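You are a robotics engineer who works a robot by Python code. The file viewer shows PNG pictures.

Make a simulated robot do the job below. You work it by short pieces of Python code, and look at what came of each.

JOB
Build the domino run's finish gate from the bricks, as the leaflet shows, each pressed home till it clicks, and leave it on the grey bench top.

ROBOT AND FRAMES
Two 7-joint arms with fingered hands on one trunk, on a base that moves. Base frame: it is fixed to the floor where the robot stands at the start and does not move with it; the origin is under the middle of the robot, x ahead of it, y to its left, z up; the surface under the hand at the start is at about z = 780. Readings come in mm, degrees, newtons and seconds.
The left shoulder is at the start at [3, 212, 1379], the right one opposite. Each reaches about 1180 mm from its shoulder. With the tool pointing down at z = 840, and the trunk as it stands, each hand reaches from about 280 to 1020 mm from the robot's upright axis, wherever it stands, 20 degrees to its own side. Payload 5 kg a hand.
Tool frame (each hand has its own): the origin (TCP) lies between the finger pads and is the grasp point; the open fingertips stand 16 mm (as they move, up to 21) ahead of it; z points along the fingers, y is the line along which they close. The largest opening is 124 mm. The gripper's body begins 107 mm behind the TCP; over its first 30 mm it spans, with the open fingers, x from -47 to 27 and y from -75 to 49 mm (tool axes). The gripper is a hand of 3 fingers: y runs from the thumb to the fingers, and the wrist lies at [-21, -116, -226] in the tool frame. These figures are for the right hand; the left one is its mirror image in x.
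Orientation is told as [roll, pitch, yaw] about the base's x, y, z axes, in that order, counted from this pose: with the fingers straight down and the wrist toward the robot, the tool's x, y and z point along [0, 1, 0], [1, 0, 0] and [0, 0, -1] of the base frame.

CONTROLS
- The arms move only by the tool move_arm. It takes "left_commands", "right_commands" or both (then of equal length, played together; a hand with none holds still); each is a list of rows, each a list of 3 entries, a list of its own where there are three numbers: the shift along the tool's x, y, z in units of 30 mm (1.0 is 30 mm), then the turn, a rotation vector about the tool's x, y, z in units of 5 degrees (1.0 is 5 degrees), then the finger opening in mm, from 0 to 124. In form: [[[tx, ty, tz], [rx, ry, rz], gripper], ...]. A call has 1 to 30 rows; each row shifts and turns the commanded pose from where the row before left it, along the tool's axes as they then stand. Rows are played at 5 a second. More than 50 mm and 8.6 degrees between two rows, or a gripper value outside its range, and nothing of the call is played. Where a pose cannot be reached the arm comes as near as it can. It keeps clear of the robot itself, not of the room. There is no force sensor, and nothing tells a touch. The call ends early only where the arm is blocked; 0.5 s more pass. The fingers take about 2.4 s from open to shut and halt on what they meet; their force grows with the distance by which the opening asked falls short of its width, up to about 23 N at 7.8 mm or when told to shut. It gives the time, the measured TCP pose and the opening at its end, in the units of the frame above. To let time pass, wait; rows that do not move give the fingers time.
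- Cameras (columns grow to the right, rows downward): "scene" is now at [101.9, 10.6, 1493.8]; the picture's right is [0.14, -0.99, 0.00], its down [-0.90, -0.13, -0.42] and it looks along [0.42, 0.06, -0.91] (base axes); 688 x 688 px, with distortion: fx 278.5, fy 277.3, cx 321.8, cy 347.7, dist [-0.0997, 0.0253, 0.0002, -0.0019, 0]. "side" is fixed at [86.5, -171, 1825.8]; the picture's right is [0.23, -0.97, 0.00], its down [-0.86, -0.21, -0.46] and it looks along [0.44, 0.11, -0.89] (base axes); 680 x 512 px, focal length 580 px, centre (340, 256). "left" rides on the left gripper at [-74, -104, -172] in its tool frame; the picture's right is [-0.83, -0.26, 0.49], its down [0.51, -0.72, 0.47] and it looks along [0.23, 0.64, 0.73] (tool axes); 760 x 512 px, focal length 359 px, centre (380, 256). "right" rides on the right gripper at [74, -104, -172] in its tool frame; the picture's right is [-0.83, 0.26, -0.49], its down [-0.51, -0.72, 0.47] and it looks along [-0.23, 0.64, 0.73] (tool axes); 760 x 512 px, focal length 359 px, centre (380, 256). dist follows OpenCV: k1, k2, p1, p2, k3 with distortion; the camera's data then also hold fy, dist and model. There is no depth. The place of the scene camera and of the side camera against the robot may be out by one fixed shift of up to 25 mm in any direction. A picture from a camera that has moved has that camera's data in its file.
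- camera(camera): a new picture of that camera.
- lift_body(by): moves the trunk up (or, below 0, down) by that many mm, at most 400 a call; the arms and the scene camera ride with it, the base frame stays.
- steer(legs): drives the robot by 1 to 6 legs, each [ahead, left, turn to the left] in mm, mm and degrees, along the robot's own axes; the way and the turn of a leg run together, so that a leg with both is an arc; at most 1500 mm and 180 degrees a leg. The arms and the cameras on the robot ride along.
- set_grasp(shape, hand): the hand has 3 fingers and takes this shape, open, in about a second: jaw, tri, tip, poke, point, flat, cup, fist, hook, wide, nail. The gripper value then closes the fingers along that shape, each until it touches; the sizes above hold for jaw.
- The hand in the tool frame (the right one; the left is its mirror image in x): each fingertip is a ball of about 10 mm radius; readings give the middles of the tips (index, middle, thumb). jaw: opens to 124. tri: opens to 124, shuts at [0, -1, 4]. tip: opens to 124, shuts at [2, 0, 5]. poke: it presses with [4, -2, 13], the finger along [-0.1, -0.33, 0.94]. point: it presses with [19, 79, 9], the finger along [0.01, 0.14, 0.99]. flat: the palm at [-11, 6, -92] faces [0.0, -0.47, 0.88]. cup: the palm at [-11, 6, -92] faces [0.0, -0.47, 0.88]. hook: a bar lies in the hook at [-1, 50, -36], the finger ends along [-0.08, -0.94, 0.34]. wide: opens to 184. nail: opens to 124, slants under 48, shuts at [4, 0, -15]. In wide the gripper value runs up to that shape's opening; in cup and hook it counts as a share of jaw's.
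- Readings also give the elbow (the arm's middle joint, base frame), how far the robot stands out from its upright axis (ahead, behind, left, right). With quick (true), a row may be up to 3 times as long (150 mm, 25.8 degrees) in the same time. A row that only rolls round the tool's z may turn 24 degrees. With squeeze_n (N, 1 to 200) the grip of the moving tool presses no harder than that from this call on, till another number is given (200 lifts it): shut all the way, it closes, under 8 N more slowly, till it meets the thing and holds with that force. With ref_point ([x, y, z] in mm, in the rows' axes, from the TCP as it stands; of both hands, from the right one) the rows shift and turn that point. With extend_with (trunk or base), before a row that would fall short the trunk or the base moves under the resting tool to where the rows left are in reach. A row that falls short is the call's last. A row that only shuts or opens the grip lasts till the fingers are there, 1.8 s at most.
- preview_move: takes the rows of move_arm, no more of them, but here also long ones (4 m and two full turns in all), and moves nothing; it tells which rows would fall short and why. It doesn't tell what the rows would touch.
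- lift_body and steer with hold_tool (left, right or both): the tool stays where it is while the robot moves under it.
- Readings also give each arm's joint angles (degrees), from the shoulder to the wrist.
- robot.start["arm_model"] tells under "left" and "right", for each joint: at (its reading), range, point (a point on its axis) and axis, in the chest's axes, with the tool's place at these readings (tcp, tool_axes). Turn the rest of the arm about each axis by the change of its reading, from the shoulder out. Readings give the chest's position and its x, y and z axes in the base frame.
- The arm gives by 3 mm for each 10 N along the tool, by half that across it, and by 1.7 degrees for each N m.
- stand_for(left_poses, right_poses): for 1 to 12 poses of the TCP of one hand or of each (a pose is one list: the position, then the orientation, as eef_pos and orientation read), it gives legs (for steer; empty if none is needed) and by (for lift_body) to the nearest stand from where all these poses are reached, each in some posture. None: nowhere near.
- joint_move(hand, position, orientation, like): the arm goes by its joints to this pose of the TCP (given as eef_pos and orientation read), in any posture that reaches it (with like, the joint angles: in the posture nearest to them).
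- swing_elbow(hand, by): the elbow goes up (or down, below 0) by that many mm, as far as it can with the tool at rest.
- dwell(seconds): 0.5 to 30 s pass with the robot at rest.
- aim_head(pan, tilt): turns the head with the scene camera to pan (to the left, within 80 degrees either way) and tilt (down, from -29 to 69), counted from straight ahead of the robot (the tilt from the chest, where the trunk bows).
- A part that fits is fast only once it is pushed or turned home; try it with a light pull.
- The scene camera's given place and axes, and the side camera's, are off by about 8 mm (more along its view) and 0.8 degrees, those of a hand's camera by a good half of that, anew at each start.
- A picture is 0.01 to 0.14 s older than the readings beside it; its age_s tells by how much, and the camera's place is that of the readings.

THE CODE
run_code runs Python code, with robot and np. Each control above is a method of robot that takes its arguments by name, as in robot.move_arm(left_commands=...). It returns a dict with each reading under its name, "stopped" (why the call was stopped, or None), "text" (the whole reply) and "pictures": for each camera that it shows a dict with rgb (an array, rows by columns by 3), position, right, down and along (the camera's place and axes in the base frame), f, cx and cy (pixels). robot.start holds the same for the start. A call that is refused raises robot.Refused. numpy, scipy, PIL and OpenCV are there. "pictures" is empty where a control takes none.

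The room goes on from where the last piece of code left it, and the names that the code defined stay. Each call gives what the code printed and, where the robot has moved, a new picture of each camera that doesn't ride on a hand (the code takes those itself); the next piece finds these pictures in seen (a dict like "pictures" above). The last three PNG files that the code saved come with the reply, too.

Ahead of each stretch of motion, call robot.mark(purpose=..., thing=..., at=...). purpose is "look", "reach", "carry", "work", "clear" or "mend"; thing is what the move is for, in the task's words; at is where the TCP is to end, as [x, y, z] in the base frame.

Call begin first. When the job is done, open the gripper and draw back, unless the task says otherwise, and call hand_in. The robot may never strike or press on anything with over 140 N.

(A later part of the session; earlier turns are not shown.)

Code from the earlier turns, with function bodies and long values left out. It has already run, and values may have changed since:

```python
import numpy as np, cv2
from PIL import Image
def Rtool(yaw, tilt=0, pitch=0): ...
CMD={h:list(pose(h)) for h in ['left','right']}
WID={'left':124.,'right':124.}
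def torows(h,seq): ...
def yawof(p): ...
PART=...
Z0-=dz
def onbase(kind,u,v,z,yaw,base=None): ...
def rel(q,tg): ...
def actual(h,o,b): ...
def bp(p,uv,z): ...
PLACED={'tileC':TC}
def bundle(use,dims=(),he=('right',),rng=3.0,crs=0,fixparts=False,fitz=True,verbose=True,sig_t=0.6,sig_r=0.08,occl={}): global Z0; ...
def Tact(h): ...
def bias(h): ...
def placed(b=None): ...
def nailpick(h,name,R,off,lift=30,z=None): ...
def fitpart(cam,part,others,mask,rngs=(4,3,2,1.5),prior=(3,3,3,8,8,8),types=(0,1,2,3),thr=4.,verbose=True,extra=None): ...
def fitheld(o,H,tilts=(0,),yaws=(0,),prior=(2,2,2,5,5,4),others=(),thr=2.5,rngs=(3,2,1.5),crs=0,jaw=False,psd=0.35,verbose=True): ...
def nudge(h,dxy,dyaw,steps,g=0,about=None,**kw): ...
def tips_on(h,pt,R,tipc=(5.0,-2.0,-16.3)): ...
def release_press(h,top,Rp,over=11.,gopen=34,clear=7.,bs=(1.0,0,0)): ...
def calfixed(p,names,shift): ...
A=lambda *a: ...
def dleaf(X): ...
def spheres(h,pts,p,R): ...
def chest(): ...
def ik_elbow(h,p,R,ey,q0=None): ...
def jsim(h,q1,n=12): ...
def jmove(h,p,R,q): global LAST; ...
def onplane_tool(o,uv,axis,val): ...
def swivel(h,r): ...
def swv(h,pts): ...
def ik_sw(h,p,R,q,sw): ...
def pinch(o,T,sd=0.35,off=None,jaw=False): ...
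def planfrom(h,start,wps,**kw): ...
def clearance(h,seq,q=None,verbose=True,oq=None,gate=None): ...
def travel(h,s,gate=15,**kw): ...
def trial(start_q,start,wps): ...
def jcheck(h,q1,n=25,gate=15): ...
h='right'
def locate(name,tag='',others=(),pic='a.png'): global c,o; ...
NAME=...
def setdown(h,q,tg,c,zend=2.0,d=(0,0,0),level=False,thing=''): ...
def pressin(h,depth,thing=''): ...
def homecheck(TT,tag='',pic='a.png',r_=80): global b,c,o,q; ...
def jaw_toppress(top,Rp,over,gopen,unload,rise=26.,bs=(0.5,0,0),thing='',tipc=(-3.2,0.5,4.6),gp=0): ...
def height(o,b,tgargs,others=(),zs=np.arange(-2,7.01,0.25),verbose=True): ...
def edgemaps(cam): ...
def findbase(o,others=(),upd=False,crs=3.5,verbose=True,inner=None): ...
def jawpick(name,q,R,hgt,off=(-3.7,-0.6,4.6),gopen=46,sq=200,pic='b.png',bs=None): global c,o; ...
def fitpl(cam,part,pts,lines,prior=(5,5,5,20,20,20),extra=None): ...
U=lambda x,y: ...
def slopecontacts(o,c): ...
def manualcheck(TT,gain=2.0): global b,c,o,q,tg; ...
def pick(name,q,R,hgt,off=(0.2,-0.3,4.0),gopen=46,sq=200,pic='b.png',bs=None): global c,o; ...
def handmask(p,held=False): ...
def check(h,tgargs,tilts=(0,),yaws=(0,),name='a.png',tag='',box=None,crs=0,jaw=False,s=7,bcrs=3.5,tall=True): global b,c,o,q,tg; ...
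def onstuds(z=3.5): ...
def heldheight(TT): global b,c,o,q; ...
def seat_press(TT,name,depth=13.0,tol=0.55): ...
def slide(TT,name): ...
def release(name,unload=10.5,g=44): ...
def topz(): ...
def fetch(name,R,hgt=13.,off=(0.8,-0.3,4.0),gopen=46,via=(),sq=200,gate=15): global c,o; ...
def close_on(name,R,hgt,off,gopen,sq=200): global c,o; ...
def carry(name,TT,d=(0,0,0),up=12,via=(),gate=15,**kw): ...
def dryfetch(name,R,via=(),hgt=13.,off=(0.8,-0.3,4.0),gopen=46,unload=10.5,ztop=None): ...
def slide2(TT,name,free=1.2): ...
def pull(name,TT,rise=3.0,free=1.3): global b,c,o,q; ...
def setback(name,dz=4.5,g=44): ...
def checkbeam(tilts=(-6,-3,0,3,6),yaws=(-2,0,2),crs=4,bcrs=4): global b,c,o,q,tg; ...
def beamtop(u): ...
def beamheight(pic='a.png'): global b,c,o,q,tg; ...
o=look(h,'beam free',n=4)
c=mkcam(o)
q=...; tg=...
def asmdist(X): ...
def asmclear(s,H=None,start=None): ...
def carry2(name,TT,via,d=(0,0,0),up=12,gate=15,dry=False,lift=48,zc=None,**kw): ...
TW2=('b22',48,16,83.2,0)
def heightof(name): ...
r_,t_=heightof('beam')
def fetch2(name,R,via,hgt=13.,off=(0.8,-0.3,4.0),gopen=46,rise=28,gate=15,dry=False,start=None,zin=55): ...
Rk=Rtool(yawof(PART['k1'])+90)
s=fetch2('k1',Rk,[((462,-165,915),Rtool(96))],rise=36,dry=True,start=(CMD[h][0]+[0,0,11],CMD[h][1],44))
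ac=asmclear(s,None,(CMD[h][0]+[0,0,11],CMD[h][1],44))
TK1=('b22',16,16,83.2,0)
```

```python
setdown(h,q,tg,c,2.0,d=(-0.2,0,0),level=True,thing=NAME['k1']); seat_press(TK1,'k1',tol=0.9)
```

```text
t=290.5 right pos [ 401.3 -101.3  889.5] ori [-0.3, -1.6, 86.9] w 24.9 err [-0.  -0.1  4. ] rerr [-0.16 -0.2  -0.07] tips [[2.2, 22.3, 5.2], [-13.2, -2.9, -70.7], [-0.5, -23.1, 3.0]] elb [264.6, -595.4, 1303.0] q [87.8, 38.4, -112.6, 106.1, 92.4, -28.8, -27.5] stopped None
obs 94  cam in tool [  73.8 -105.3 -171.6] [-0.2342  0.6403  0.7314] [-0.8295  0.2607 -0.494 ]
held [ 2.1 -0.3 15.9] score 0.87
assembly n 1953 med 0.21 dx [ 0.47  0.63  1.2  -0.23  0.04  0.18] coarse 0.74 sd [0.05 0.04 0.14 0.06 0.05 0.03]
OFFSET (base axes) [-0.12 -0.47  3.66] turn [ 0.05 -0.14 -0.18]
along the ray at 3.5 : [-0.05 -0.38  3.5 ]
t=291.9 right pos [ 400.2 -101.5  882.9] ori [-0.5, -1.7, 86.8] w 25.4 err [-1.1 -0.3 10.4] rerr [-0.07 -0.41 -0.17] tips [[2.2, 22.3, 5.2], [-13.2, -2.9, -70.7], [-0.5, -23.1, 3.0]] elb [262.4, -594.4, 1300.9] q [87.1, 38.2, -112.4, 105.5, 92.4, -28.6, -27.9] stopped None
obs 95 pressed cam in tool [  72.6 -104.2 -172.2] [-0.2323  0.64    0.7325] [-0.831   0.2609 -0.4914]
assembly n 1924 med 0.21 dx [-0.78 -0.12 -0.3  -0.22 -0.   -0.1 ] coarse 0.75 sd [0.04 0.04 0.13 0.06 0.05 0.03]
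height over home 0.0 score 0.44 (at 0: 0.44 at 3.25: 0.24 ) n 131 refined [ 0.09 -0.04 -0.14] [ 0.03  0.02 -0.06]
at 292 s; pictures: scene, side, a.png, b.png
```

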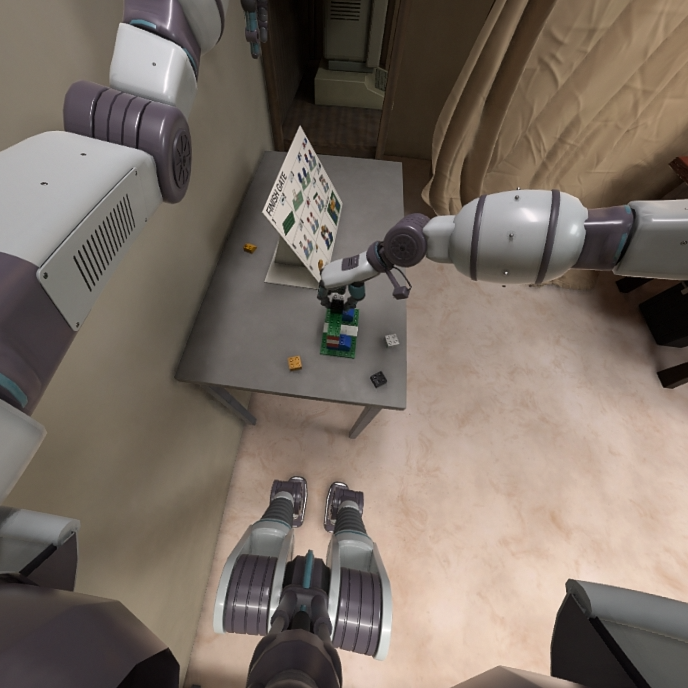

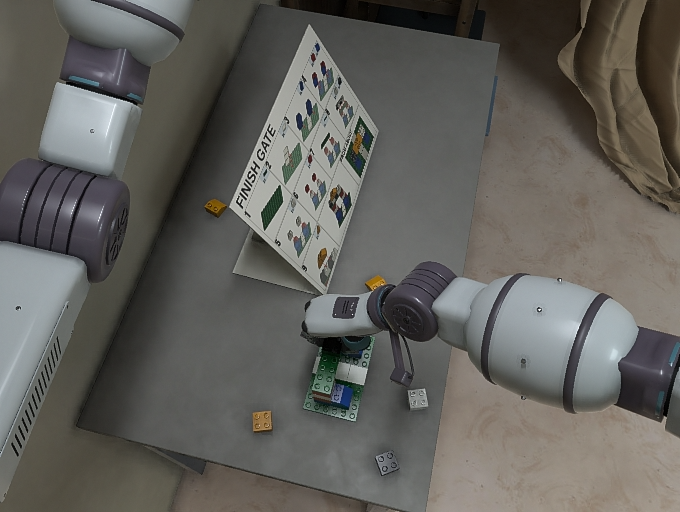

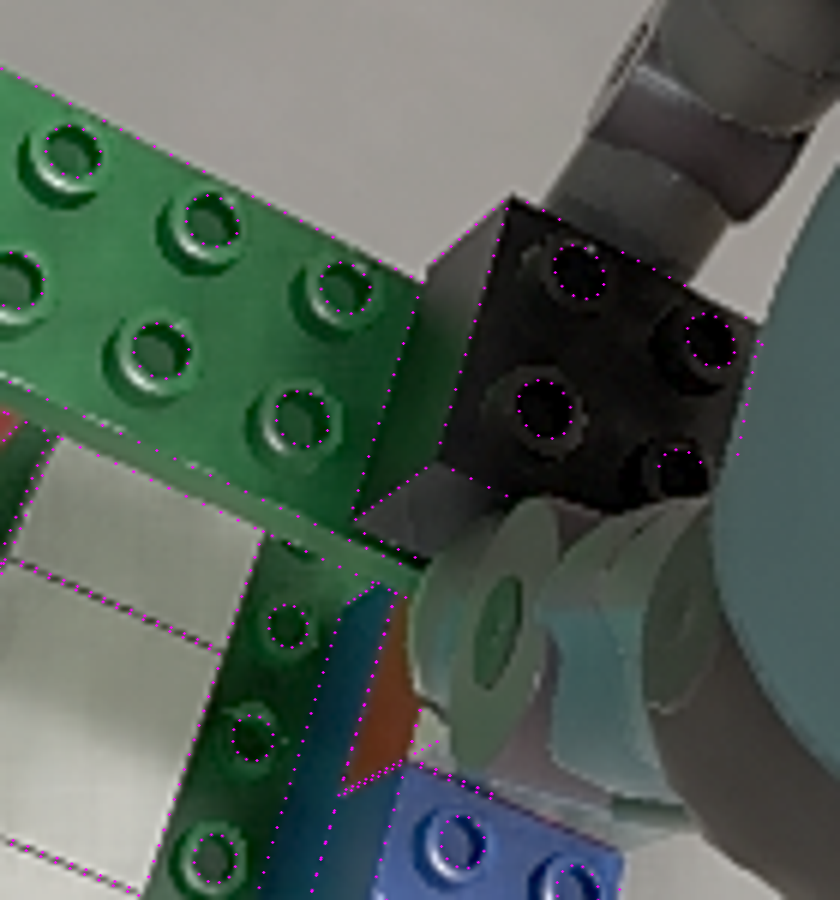

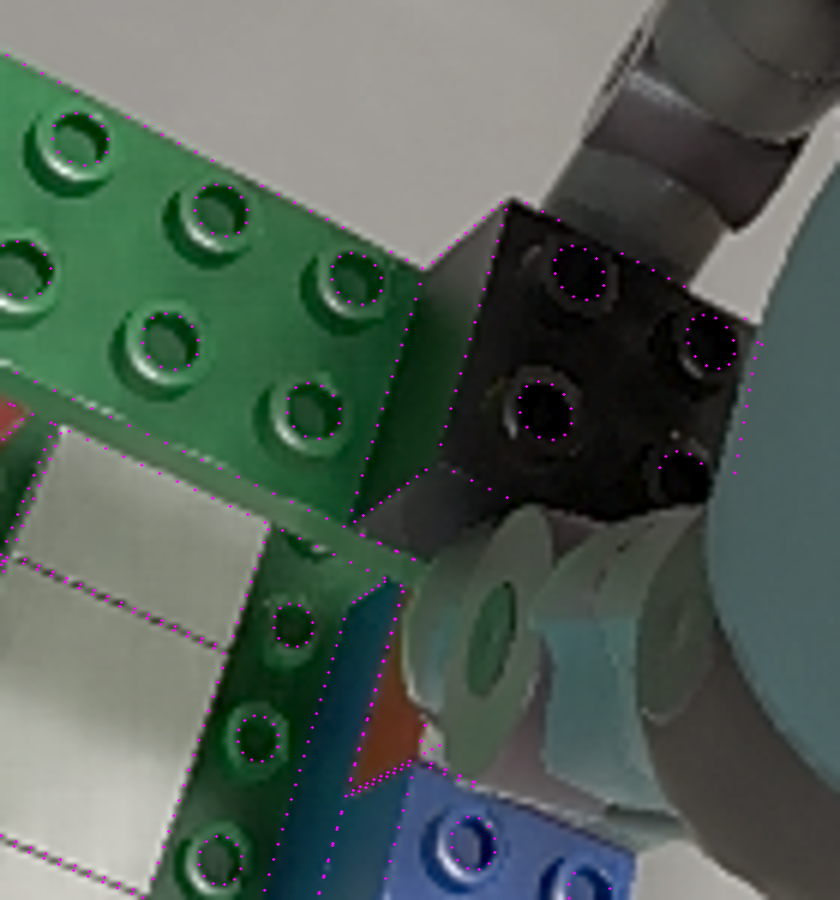

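```python
PLACED['k1']=TK1
Rk=Rtool(yawof(PART['w1'])+90); via=[((388,-175,915),Rtool(97))]; st=(CMD[h][0]+[0,0,9.5],CMD[h][1],44)
s=fetch2('w1',Rk,via,rise=40,dry=True,start=st); ac=asmclear(s,None,st); assert min(ac[2:])>=9 and min(ac)>=4
release('k1',unload=9.5)
pg=fetch2('w1',Rk,via,rise=40)
TW1=('b22',-16,16,83.2,0)
carry2('w1',TW1,via=[((364,-195,900),Rtool(99)),((364,-140,922),'end')],d=(-3,0,0),zc=918)
```

```text
gate clearance [6, 8, 11, 11, 32, 52, 59, 59, 59, 58, 53, 50, 49]
right 13 rows, ik True {'wall': (340, 'fing', 0), 'leaf': (119, 'fing', 0), 'other': (283, 'hand', 1)} end q [  77.   49. -108.   98.  114.  -45.  -81.] elbow [ 190. -658. 1252.] swivel 104
gate clearance [6, 8, 11, 11, 32, 52, 59, 59, 59, 58, 53, 50, 49]
right 13 rows, ik True {'wall': (340, 'fing', 0), 'leaf': (119, 'fing', 0), 'other': (284, 'hand', 1)} end q [  77.   49. -108.   98.  113.  -45.  -81.] elbow [ 191. -658. 1252.] swivel 104
obs 96 at w1 cam in tool [  73.8 -104.6 -171.1] [-0.2318  0.6407  0.7319] [-0.829   0.2635 -0.4933]
fit b22 n 180 med 0.24 dx [ 0.12  0.25 -0.14  0.05  0.04 -0.25] sd [0.07 0.27 0.38 0.14 0.13 0.24]
grasp error [-0.6 -0.3 -0.6]
t=298.1 right pos [ 366.4 -260.8  796.8] ori [0.2, 0.0, 109.4] w 31.4 err [0.4 0.5 2.3] rerr [-0.07  0.19 -0.51] tips [[1.9, 23.5, 3.3], [-13.0, -3.9, -67.3], [0.4, -23.3, 3.3]] elb [187.2, -658.6, 1251.4] q [76.5, 48.9, -107.4, 98.1, 112.8, -44.8, -80.0] stopped None
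held [ 2.   0.5 16.6]
gate clearance [58, 68, 64, 56, 40, 22, 11, 8, 4, 4, 4, 4] pc [ 365.1 -101.5  895.8]
right 12 rows, ik True {'wall': (338, 'fing', 8), 'leaf': (148, 'fing', 11), 'other': (273, 'hand', 7)} end q [  89.   39. -113.  111.   88.  -31.  -23.] elbow [ 259. -598. 1309.] swivel 103
t=300.9 right pos [ 365.2 -101.3  896.7] ori [-0.1, 0.2, 89.2] w 30.4 err [0.1 0.2 0.9] rerr [-0.18 -0.19  0.06] tips [[1.9, 23.5, 3.3], [-13.0, -2.3, -70.8], [1.0, -23.0, 3.3]] elb [260.3, -600.2, 1309.5] q [89.2, 39.2, -113.5, 111.3, 87.0, -30.8, -22.1] stopped None
obs 97  cam in tool [  73.7 -103.9 -171.4] [-0.2327  0.6405  0.7319] [-0.8302  0.2612 -0.4927]
held [ 2.3  0.4 16.9] score 0.98
assembly n 1835 med 0.21 dx [ 1.13  0.35 -0.21 -0.26  0.09 -0.07] coarse 0.72 sd [0.07 0.05 0.17 0.07 0.05 0.04]
OFFSET (base axes) [-4.93 -0.3  11.1 ] turn [-2.2   0.59  0.88]
at 301 s; pictures: scene, side, a.png
```

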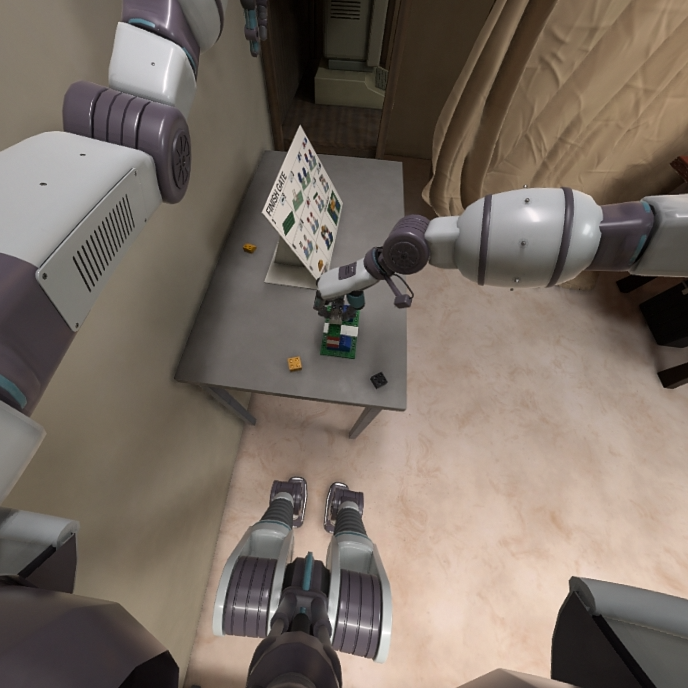

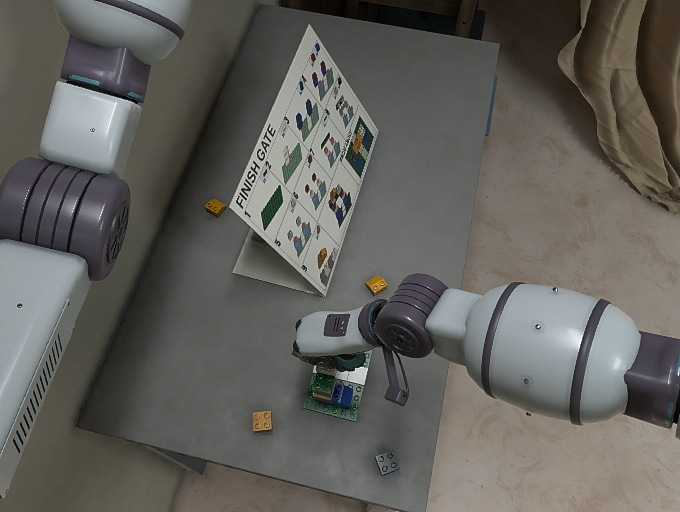

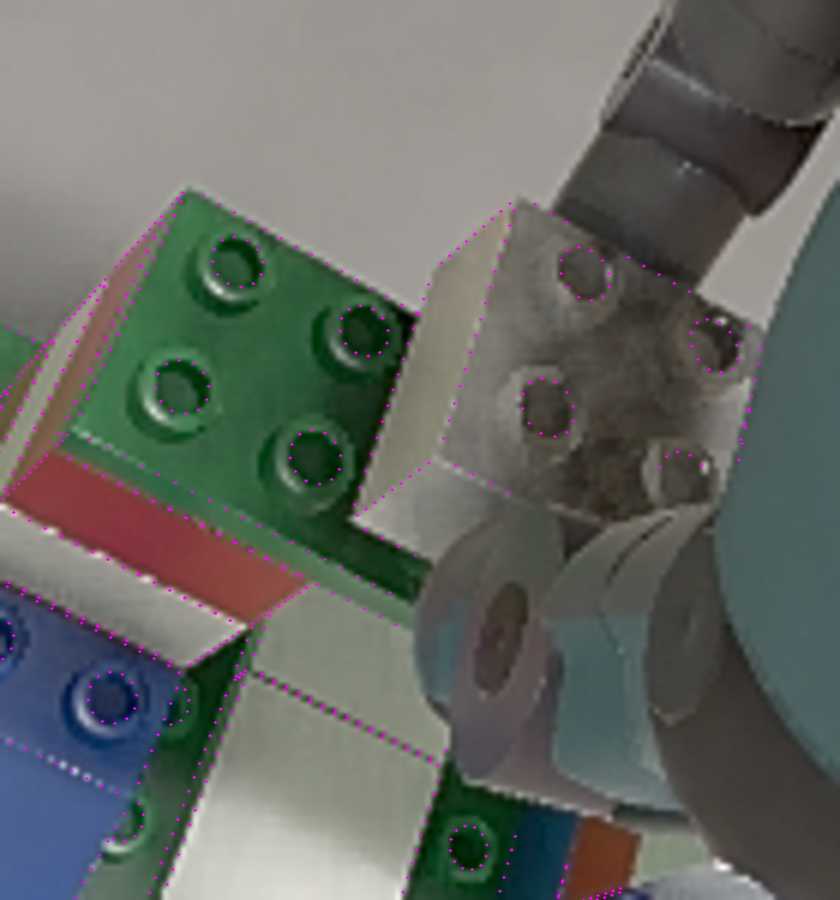

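```python
setdown(h,q,tg,c,2.0,d=(-0.2,0.1,0),level=True,thing=NAME['w1']); seat_press(TW1,'w1',tol=0.9)
```

```text
t=302.3 right pos [ 370.3 -103.1  889.3] ori [-0.3, -1.8, 88.1] w 30.4 err [ 0.7 -1.4  2.6] rerr [-0.39  0.14 -0.15] tips [[1.9, 23.5, 3.3], [-13.0, -2.3, -70.8], [1.0, -23.0, 3.3]] elb [255.0, -603.6, 1304.1] q [87.5, 40.0, -112.9, 110.4, 87.6, -28.6, -23.9] stopped None
obs 98  cam in tool [  72.9 -104.8 -170.7] [-0.2309  0.6416  0.7314] [-0.8311  0.2609 -0.4912]
held [ 2.3  0.5 16.5] score 0.96
assembly n 1826 med 0.21 dx [ 0.37 -1.69  0.2  -0.25  0.15  0.04] coarse 0.73 sd [0.06 0.05 0.16 0.07 0.05 0.04]
OFFSET (base axes) [ 0.03 -0.04  3.29] turn [ 0.55 -0.36 -0.33]
along the ray at 3.5 : [-0.05 -0.16  3.5 ]
t=303.7 right pos [ 369.7 -103.6  884.8] ori [-0.5, -2.1, 88.1] w 31.1 err [ 0.1 -1.9 11.1] rerr [-0.1  -0.07 -0.16] tips [[1.9, 23.5, 3.3], [-13.0, -2.3, -70.8], [1.0, -23.0, 3.3]] elb [256.7, -604.1, 1298.7] q [87.0, 39.6, -113.4, 109.7, 87.8, -27.8, -24.4] stopped None
obs 99 pressed cam in tool [  71.8 -103.2 -169.7] [-0.2323  0.6414  0.7311] [-0.831   0.2598 -0.492 ]
assembly n 1802 med 0.2 dx [ 0.03 -0.05  0.57 -0.24  0.08  0.04] coarse 0.71 sd [0.06 0.05 0.16 0.07 0.05 0.04]
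height over home -0.25 score 0.58 (at 0: 0.58 at 3.25: 0.34 ) n 131 refined [ 0.04  0.05 -0.12] [ 0.28 -0.22 -0.26]
at 304 s; pictures: scene, side, a.png, b.png
```

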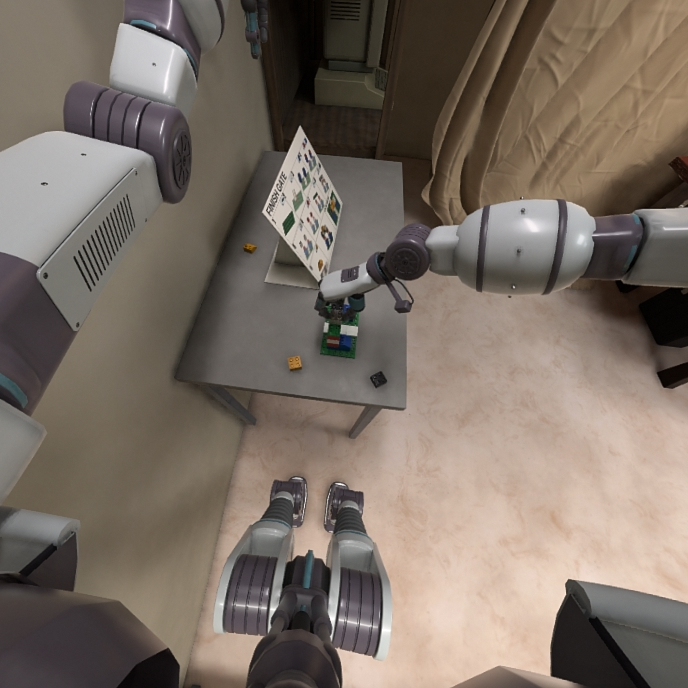

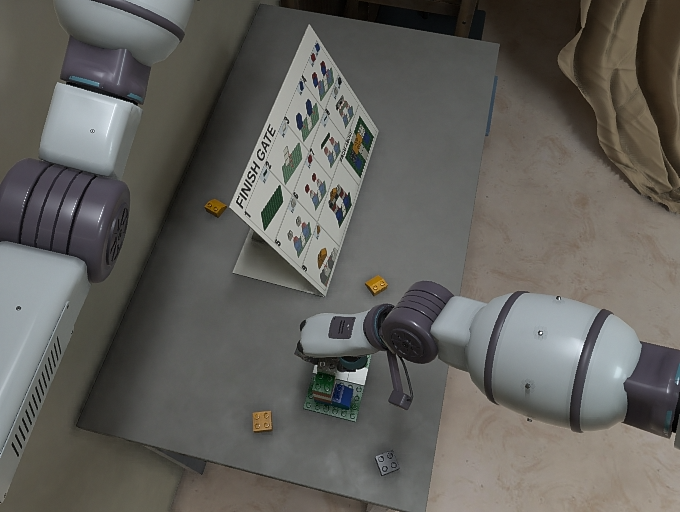

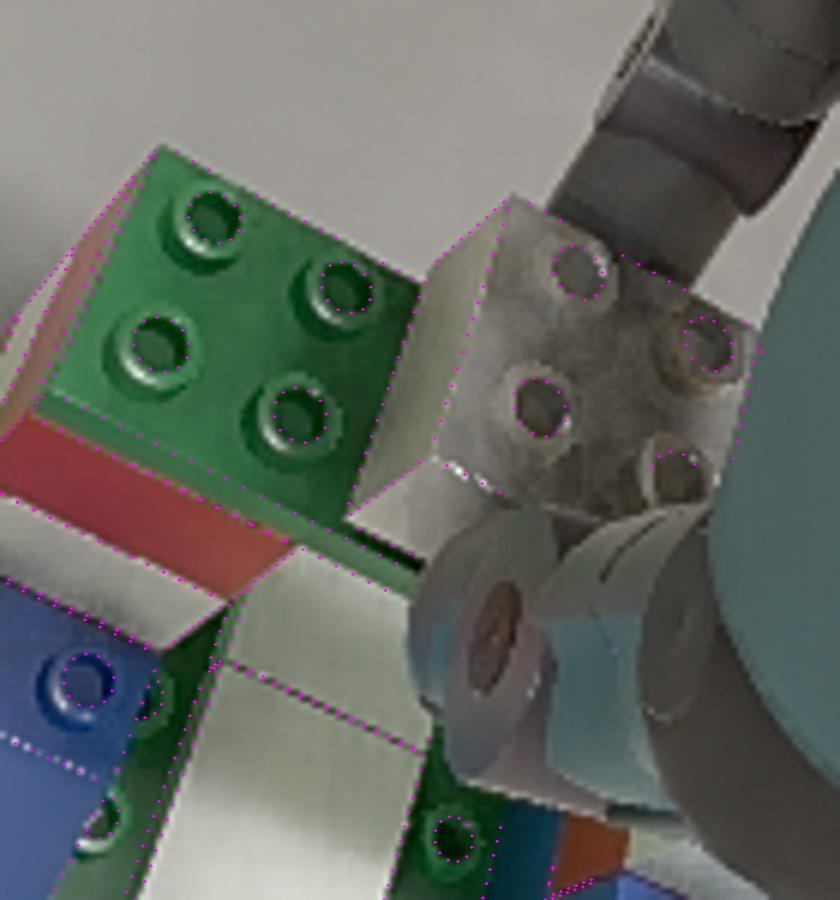

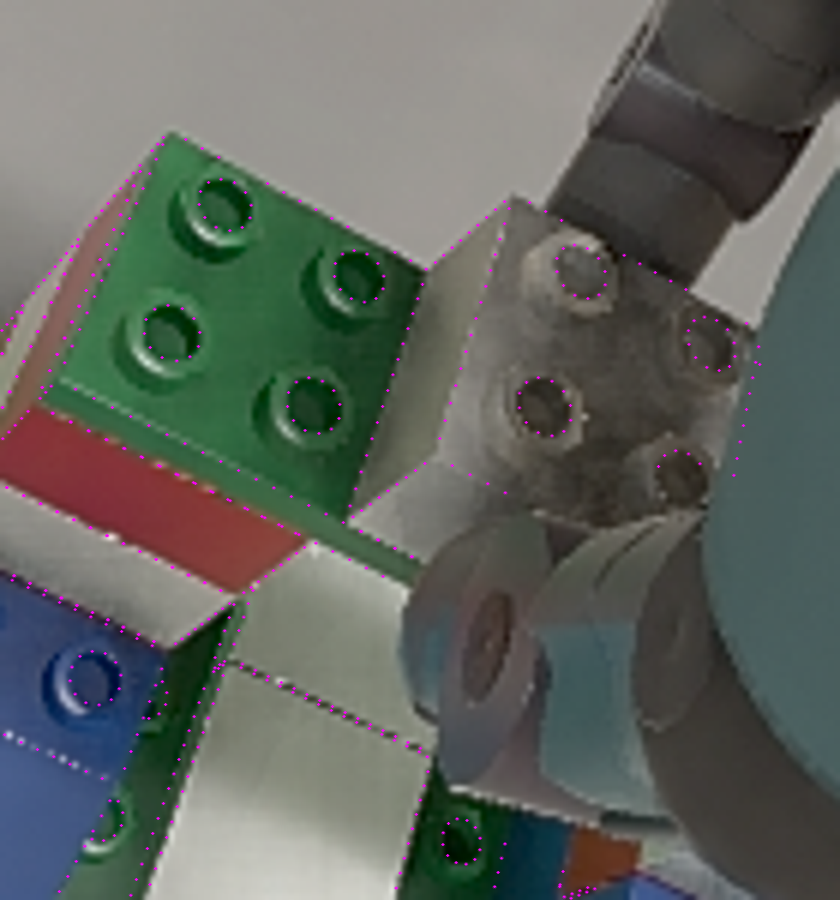

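```python
PLACED['w1']=TW1
Rk=Rtool(yawof(PART['k2'])+90); via=[((322,-160,912),Rtool(102))]; st=(CMD[h][0]+[0,0,10],CMD[h][1],44)
s=fetch2('k2',Rk,via,rise=40,dry=True,start=st); ac=asmclear(s,None,st); assert min(ac[2:])>=9 and min(ac)>=4
release('w1',unload=10)
pg=fetch2('k2',Rk,via,rise=40)
TK2=('b22',-48,16,83.2,0)
carry2('k2',TK2,via=[((285,-178,895),Rtool(104)),((318,-122,920),'end')],d=(-3,0,0),zc=917)
```

```text
gate clearance [5, 10, 14, 23, 35, 63, 81, 91, 92, 94, 91, 88, 88]
right 13 rows, ik True {'wall': (341, 'fing', 0), 'leaf': (147, 'fing', 0), 'other': (277, 'hand', 1)} end q [  79.   49. -116.  111.  105.  -43.  -79.] elbow [ 191. -660. 1260.] swivel 106
gate clearance [5, 10, 14, 23, 35, 63, 81, 91, 92, 94, 91, 88, 88]
right 13 rows, ik True {'wall': (341, 'fing', 0), 'leaf': (147, 'fing', 0), 'other': (276, 'hand', 1)} end q [  79.   49. -116.  111.  105.  -43.  -79.] elbow [ 193. -661. 1260.] swivel 106
obs 100 at k2 cam in tool [  73.5 -106.6 -172. ] [-0.2332  0.6422  0.7303] [-0.8288  0.2615 -0.4948]
fit b22 n 174 med 0.17 dx [-0.22  0.36 -0.49  0.02  0.04 -0.1 ] sd [0.06 0.3  0.42 0.14 0.14 0.26]
grasp error [-0.3  0.7 -1.4]
t=309.8 right pos [ 246.5 -229.   797. ] ori [0.3, -0.4, 123.0] w 21.7 err [-2.2  1.2  3.9] rerr [ 0.17  0.47 -0.58] tips [[0.9, 24.4, 6.3], [-12.6, -4.9, -57.1], [0.2, -24.5, 3.6]] elb [192.6, -664.9, 1261.1] q [78.5, 49.0, -115.2, 111.2, 105.0, -43.0, -78.6] stopped None
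held [ 1.2  0.4 16. ]
gate clearance [89, 87, 69, 56, 41, 23, 21, 8, 4, 4, 4, 4] pc [ 333.8 -102.3  895.2]
right 12 rows, ik True {'wall': (339, 'fing', 8), 'leaf': (176, 'fing', 11), 'other': (272, 'hand', 7)} end q [  88.   40. -114.  115.   81.  -30.  -16.] elbow [ 253. -606. 1310.] swivel 103
t=312.7 right pos [ 333.5 -103.2  897.2] ori [0.2, 0.6, 88.9] w 23.3 err [-0.3 -0.9  2. ] rerr [-0.36  0.03 -0.2 ] tips [[2.1, 23.8, 5.8], [-11.6, -2.2, -70.8], [0.6, -22.7, 2.5]] elb [255.8, -605.5, 1303.6] q [88.1, 40.4, -113.5, 115.3, 80.5, -31.5, -15.5] stopped None
obs 101  cam in tool [  70.9 -103.8 -171.6] [-0.229   0.6435  0.7304] [-0.8308  0.2617 -0.4911]
held [ 2.2  0.7 16.9] score 0.89
assembly n 1573 med 0.19 dx [ 0.53  0.4   0.81 -0.14  0.08  0.05] coarse 0.71 sd [0.08 0.05 0.17 0.07 0.06 0.04]
OFFSET (base axes) [-4.37 -0.56 10.62] turn [-1.39  0.83  1.63]
at 313 s; pictures: scene, side, a.png
```

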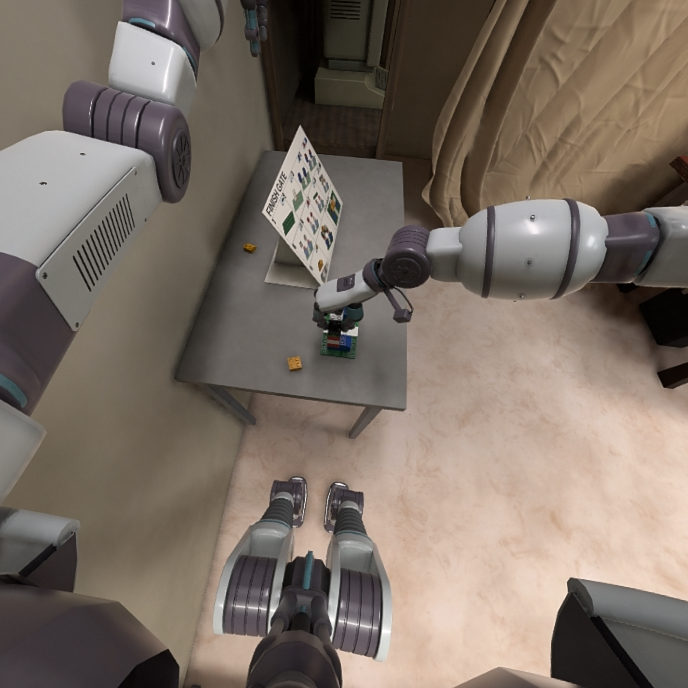

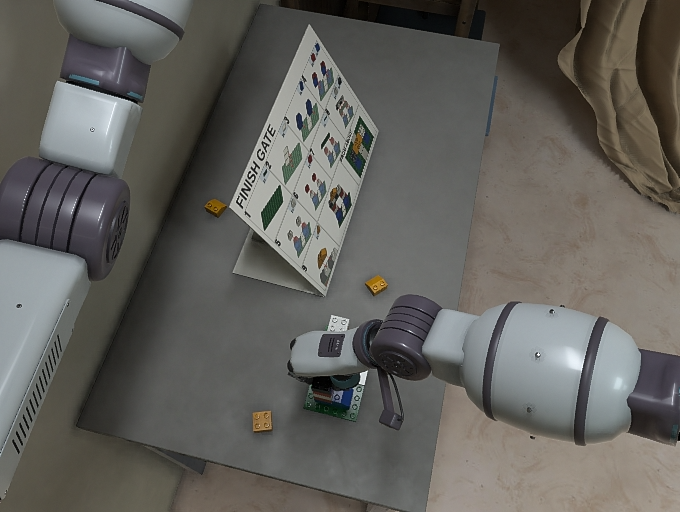

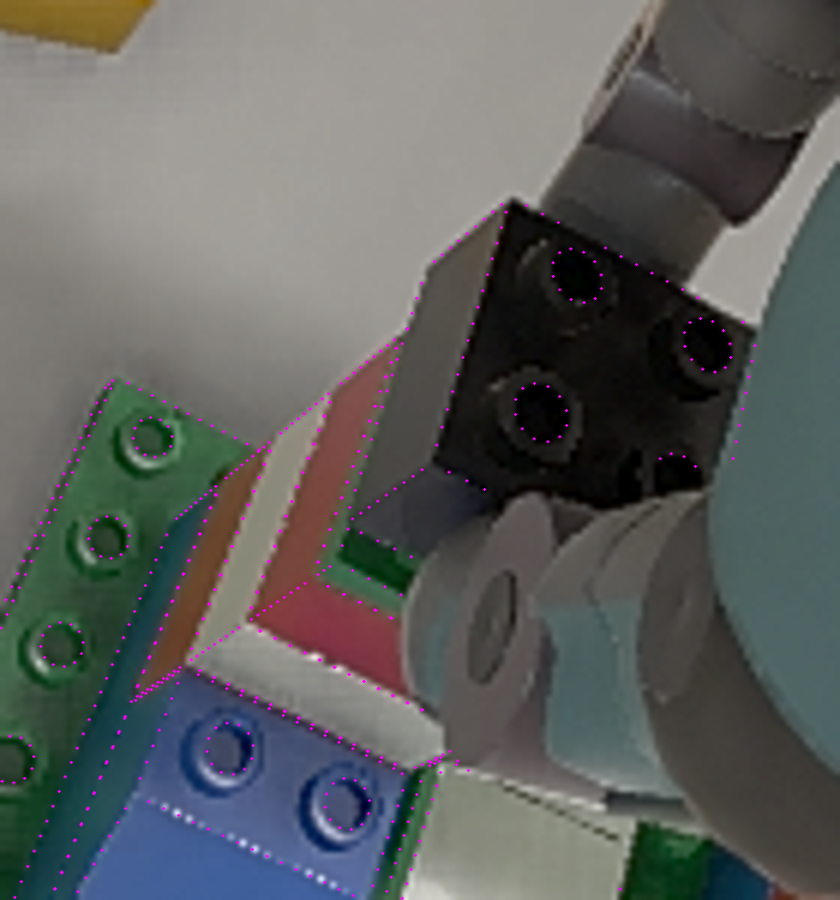

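```python
setdown(h,q,tg,c,2.0,d=(-0.2,0.1,0),level=True,thing=NAME['k2']); seat_press(TK2,'k2',tol=0.9)
```

```text
t=314.1 right pos [ 338.5 -102.5  888.6] ori [-0.4, -1.0, 87.4] w 23.3 err [ 0.8 -0.4  2. ] rerr [-0.18  0.2  -0.06] tips [[2.1, 23.8, 5.8], [-11.6, -2.2, -70.8], [0.6, -22.7, 2.5]] elb [248.2, -612.2, 1299.4] q [86.6, 41.1, -113.2, 115.0, 77.9, -29.4, -14.0] stopped None
obs 102  cam in tool [  73.2 -103.7 -171.7] [-0.233   0.6415  0.7309] [-0.8295  0.2613 -0.4937]
held [ 2.2  0.8 17. ] score 0.92
assembly n 1559 med 0.17 dx [-0.24  0.25 -0.23 -0.23  0.13 -0.06] coarse 0.72 sd [0.08 0.05 0.16 0.07 0.06 0.04]
OFFSET (base axes) [0.05 0.24 3.06] turn [ 0.32 -0.08 -0.17]
along the ray at 3.5 : [-0.13 -0.01  3.5 ]
t=315.6 right pos [ 338.7 -101.   883.5] ori [-0.6, -1.3, 87.3] w 24.4 err [1.  1.1 9.9] rerr [ 0.11 -0.01 -0.16] tips [[4.8, 21.7, 5.3], [-11.6, -2.2, -70.8], [0.6, -22.7, 2.5]] elb [246.6, -610.2, 1293.7] q [85.9, 41.0, -113.1, 114.5, 77.6, -29.0, -14.3] stopped None
obs 103 pressed cam in tool [  74.8 -104.9 -171.3] [-0.2317  0.64    0.7326] [-0.8301  0.2628 -0.492 ]
assembly n 1550 med 0.17 dx [-0.59  0.5  -0.28 -0.2   0.03 -0.04] coarse 0.71 sd [0.08 0.05 0.16 0.07 0.06 0.04]
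height over home -0.25 score 0.43 (at 0: 0.43 at 3.25: 0.25 ) n 128 refined [-0.04 -0.   -0.12] [-0.32 -0.11 -0.19]
at 316 s; pictures: scene, side, a.png, b.png
```

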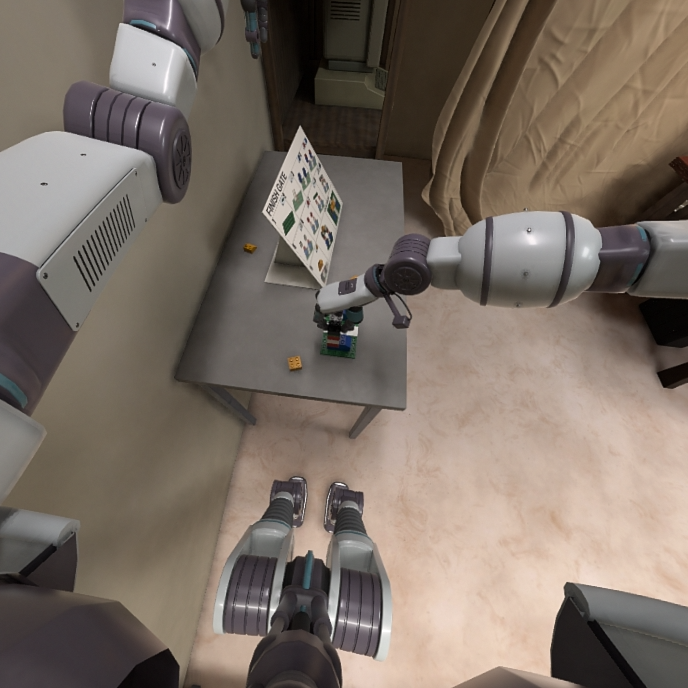

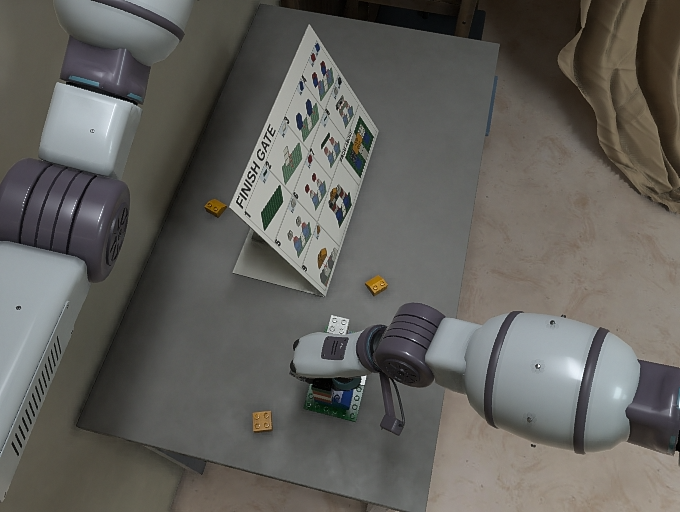

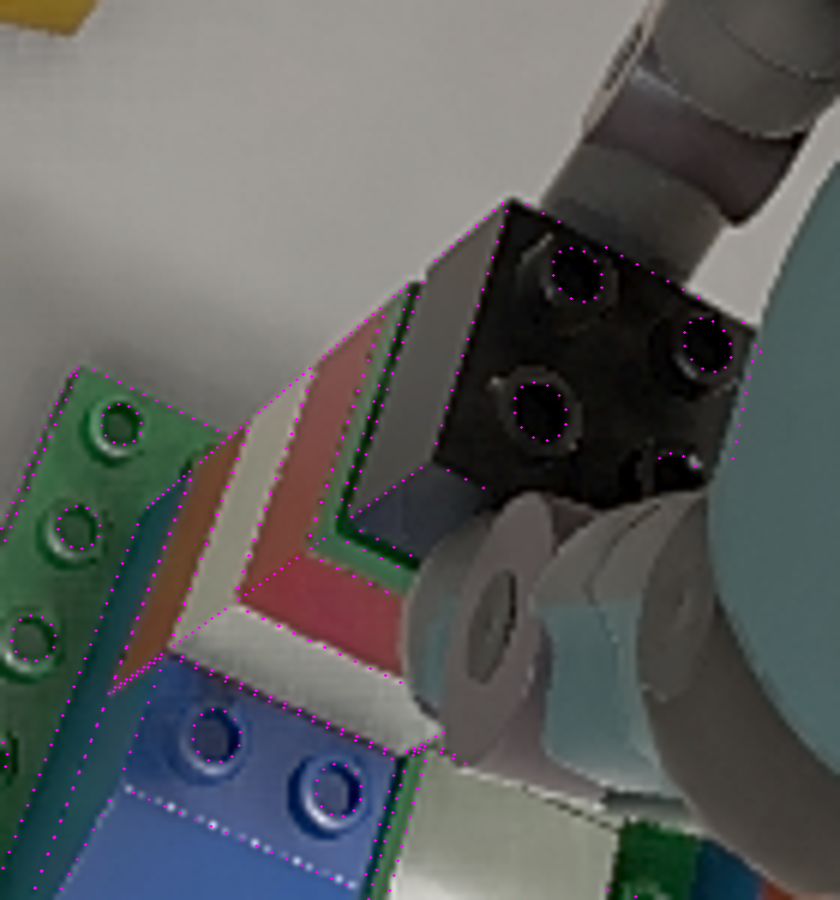

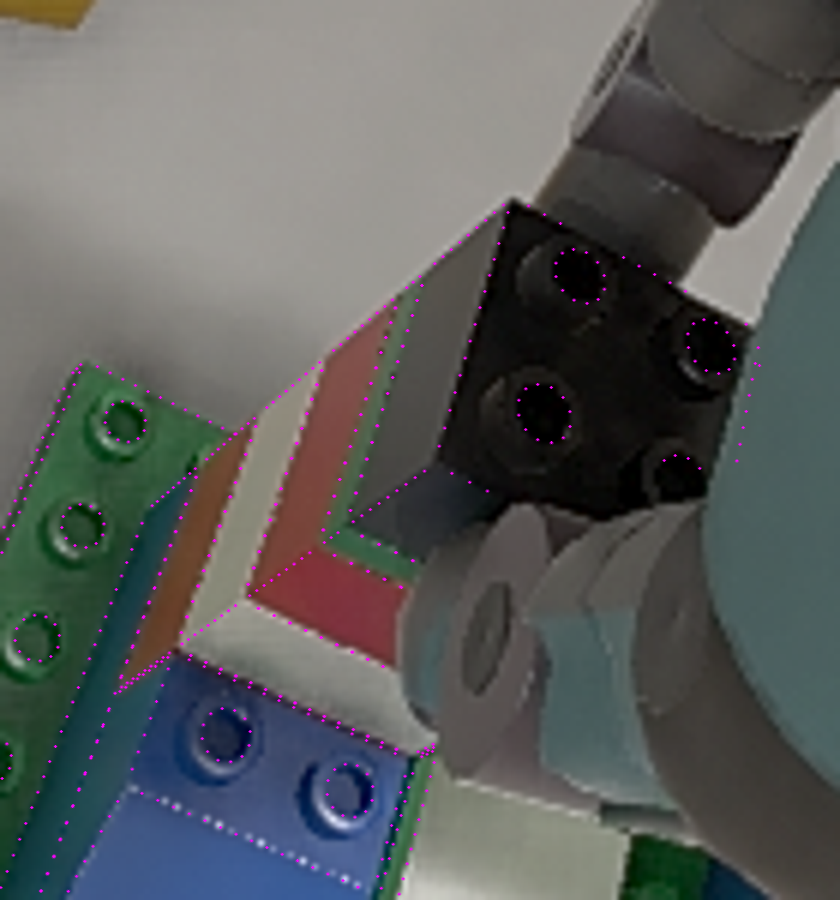

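```python
PLACED['k2']=TK2
st=(CMD[h][0]+[0,0,9],CMD[h][1],44); yw=yawof(PART['y1'])+90
def y1path(tilt,pitch=0,yw=yw):
    R=Rtool(yw,tilt,pitch); off=np.array((0.8,-0.3,4.0)); P=PART['y1']; ctr=P['t']+P['R']@[-2.3,0,13]; pg=ctr-R@off-np.array([0.8,-0.5,1.5]); ax=-R[:,2]
    wps=[(st[0]+[0,0,40],None,46),(np.array([385,60,912.]),Rtool(66,tilt*0.3,pitch*0.3),46),(np.array([450,175,875.]),Rtool(60,tilt*0.65,pitch*0.7),46),(np.array([545,210,850.]),R,46),(pg+[-22,0,34],R,46)]
    s=planfrom(h,st,wps,v=40,w=7,blend=30); s=s[:-1]+planfrom(h,s[-2],[(pg+[-12,0,25],R,46),(pg,R,46)],v=12,blend=4)
    return s,pg,R
for tilt in (-25,-35,-45):
  for pitch in (0,-8,8):
    print(tilt,pitch,end=' '); s,pg,R=y1path(tilt,pitch); clearance(h,s)
    print('        end only',end=' '); 
    qq=clearance(h,s[:-3],verbose=False); clearance(h,s[-3:],q=qq)
```

```text
-25 0 right 21 rows, ik True {'wall': (17, 'fing', 20), 'leaf': (-19, 'fore', 20), 'other': (85, 'wrist', 9)} end q [  74.  -14. -108.   37.   64.  -24.   -8.] elbow [ 291. -177. 1194.] swivel 95
        end only right 3 rows, ik True {'wall': (17, 'fing', 2), 'leaf': (-19, 'fore', 2), 'other': (142, 'fore', 0)} end q [  74.  -14. -108.   37.   64.  -24.   -8.] elbow [ 291. -177. 1194.] swivel 95
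-25 -8 right 21 rows, ik True {'wall': (24, 'fing', 16), 'leaf': (-42, 'wrist', 16), 'other': (104, 'wrist', 9)} end q [  78.  -11. -120.   42.   65.  -11.    2.] elbow [ 306. -199. 1213.] swivel 108
        end only right 3 rows, ik True {'wall': (24, 'fing', 0), 'leaf': (-32, 'wrist', 0), 'other': (165, 'fore', 0)} end q [  78.  -11. -120.   42.   65.  -11.    2.] elbow [ 306. -199. 1213.] swivel 108
-25 8 right 21 rows, ik True {'wall': (10, 'fing', 17), 'leaf': (-14, 'fore', 20), 'other': (69, 'wrist', 9)} end q [  73.  -20. -104.   27.   65.  -33.  -15.] elbow [ 270. -129. 1192.] swivel 90
        end only right 3 rows, ik True {'wall': (10, 'fing', 0), 'leaf': (-14, 'fore', 2), 'other': (112, 'fore', 0)} end q [  73.  -20. -104.   27.   65.  -33.  -15.] elbow [ 270. -129. 1192.] swivel 90
-35 0 right 21 rows, ik True {'wall': (14, 'fing', 20), 'leaf': (3, 'wrist', 17), 'other': (85, 'wrist', 8)} end q [  74.  -13. -110.   43.   35.  -26.   15.] elbow [ 291. -186. 1188.] swivel 96
        end only right 3 rows, ik True {'wall': (14, 'fing', 2), 'leaf': (4, 'fore', 2), 'other': (142, 'fore', 0)} end q [  74.  -13. -110.   43.   35.  -26.   15.] elbow [ 291. -186. 1188.] swivel 96
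-35 -8 right 21 rows, ik True {'wall': (21, 'fing', 20), 'leaf': (-15, 'wrist', 17), 'other': (103, 'wrist', 8)} end q [  73.   -9. -109.   47.   24.  -19.   23.] elbow [ 297. -218. 1179.] swivel 95
        end only right 3 rows, ik True {'wall': (21, 'fing', 2), 'leaf': (-12, 'wrist', 0), 'other': (173, 'fore', 0)} end q [  73.   -9. -109.   47.   24.  -19.   23.] elbow [ 297. -218. 1179.] swivel 95
-35 8 right 21 rows, ik True {'wall': (8, 'fing', 20), 'leaf': (12, 'fore', 20), 'other': (69, 'wrist', 8)} end q [  73.  -18. -109.   36.   43.  -33.    7.] elbow [ 277. -145. 1190.] swivel 94
        end only right 3 rows, ik True {'wall': (8, 'fing', 2), 'leaf': (12, 'fore', 2), 'other': (113, 'fore', 0)} end q [  73.  -18. -109.   36.   43.  -33.    7.] elbow [ 277. -145. 1190.] swivel 94
-45 0 right 21 rows, ik True {'wall': (11, 'fing', 17), 'leaf': (34, 'fore', 20), 'other': (87, 'wrist', 8)} end q [  72.  -13. -111.   46.   14.  -32.   28.] elbow [ 285. -186. 1174.] swivel 94
        end only right 3 rows, ik True {'wall': (11, 'fing', 0), 'leaf': (34, 'fore', 2), 'other': (147, 'fore', 0)} end q [  72.  -13. -111.   46.   14.  -32.   28.] elbow [ 285. -186. 1174.] swivel 94
-45 -8 right 21 rows, ik True {'wall': (18, 'fing', 16), 'leaf': (19, 'wrist', 17), 'other': (105, 'wrist', 8)} end q [  70.   -8. -107.   49.    2.  -25.   33.] elbow [ 286. -220. 1158.] swivel 90
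        end only right 3 rows, ik True {'wall': (18, 'fing', 0), 'leaf': (20, 'wrist', 0), 'other': (180, 'fore', 0)} end q [  70.   -8. -107.   49.    2.  -25.   33.] elbow [ 286. -220. 1158.] swivel 90
-45 8 right 21 rows, ik True {'wall': (6, 'fing', 20), 'leaf': (45, 'fore', 18), 'other': (72, 'wrist', 8)} end q [  72.  -18. -113.   39.   24.  -37.   21.] elbow [ 272. -144. 1181.] swivel 96
        end only right 3 rows, ik True {'wall': (6, 'fing', 2), 'leaf': (45, 'fore', 0), 'other': (117, 'fore', 0)} end q [  72.  -18. -113.   39.   24.  -37.   21.] elbow [ 272. -144. 1181.] swivel 96
at 316 s; pictures: none, as the robot has not moved
```

```python
Ry1=Rtool(yw,-45,-2.5); off=np.array((0.8,-0.3,4.0)); P=PART['y1']; pg=P['t']+P['R']@[-2.3,0,13]-Ry1@off-np.array([0.8,-0.5,1.5])
def path1(st):
    wps=[(st[0]+[0,0,40],None,46),(np.array([378,50,912.]),Rtool(70,-13,-1),46),(np.array([450,172,878.]),Rtool(62,-32,-2),46),(np.array([545,208,852.]),Ry1,46),(pg+[-45,0,42],Ry1,46)]
    return planfrom(h,st,wps,v=38,w=7,blend=30)
s=path1(st); clearance(h,s,gate=12); ac=asmclear(s,None,st); print(ac); assert min(ac[2:])>=9 and min(ac)>=4
release('k2',unload=9)
robot.mark(purpose='reach',thing=NAME['y1'],at=pg.tolist())
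s=path1((CMD[h][0],CMD[h][1],WID[h])); travel(h,s,gate=12)
qy=locate('y1'); Image.fromarray(c['rgb']).save('b.png')
```

```text
right 16 rows, ik True {'wall': (13, 'fing', 15), 'leaf': (52, 'wrist', 15), 'other': (98, 'wrist', 9)} end q [  74.   -6. -108.   63.   10.  -40.   30.] elbow [ 305. -240. 1187.] swivel 91
[6, 8, 13, 14, 36, 67, 95, 124, 152, 181, 203, 217, 228, 242, 256, 266]
right 16 rows, ik True {'wall': (13, 'fing', 15), 'leaf': (52, 'wrist', 15), 'other': (100, 'wrist', 9)} end q [  74.   -6. -108.   63.   10.  -40.   30.] elbow [ 306. -240. 1187.] swivel 91
t=321.2 right pos [612.9 212.1 835.8] ori [-45.0, -1.6, 73.0] w 46.5 err [ 0.1 -4.5 -0.1] rerr [-0.15  0.07 -0.41] tips [[0.9, 33.5, 5.0], [-12.3, -4.2, -55.7], [-0.2, -32.7, 3.3]] elb [288.3, -249.8, 1144.0] q [67.6, -4.2, -96.5, 63.6, 7.1, -42.0, 18.6] stopped None
obs 104 hover y1 cam in tool [  71.1 -100.7 -169.8] [-0.2326  0.6401  0.7322] [-0.8299  0.2618 -0.4926]
fit slope n 141 med 0.12 dx [ 0.09 -0.27  0.43  0.08 -0.06  0.2 ] sd [0.63 0.15 0.28 0.13 0.14 0.31]
y1 [666.7 214.5 779.4] -18.2 was [662.9 214.6 779. ] -18.4 bias [ 2.4 -3.6  0.2]
at 321 s; pictures: scene, side, a.png, b.png
```

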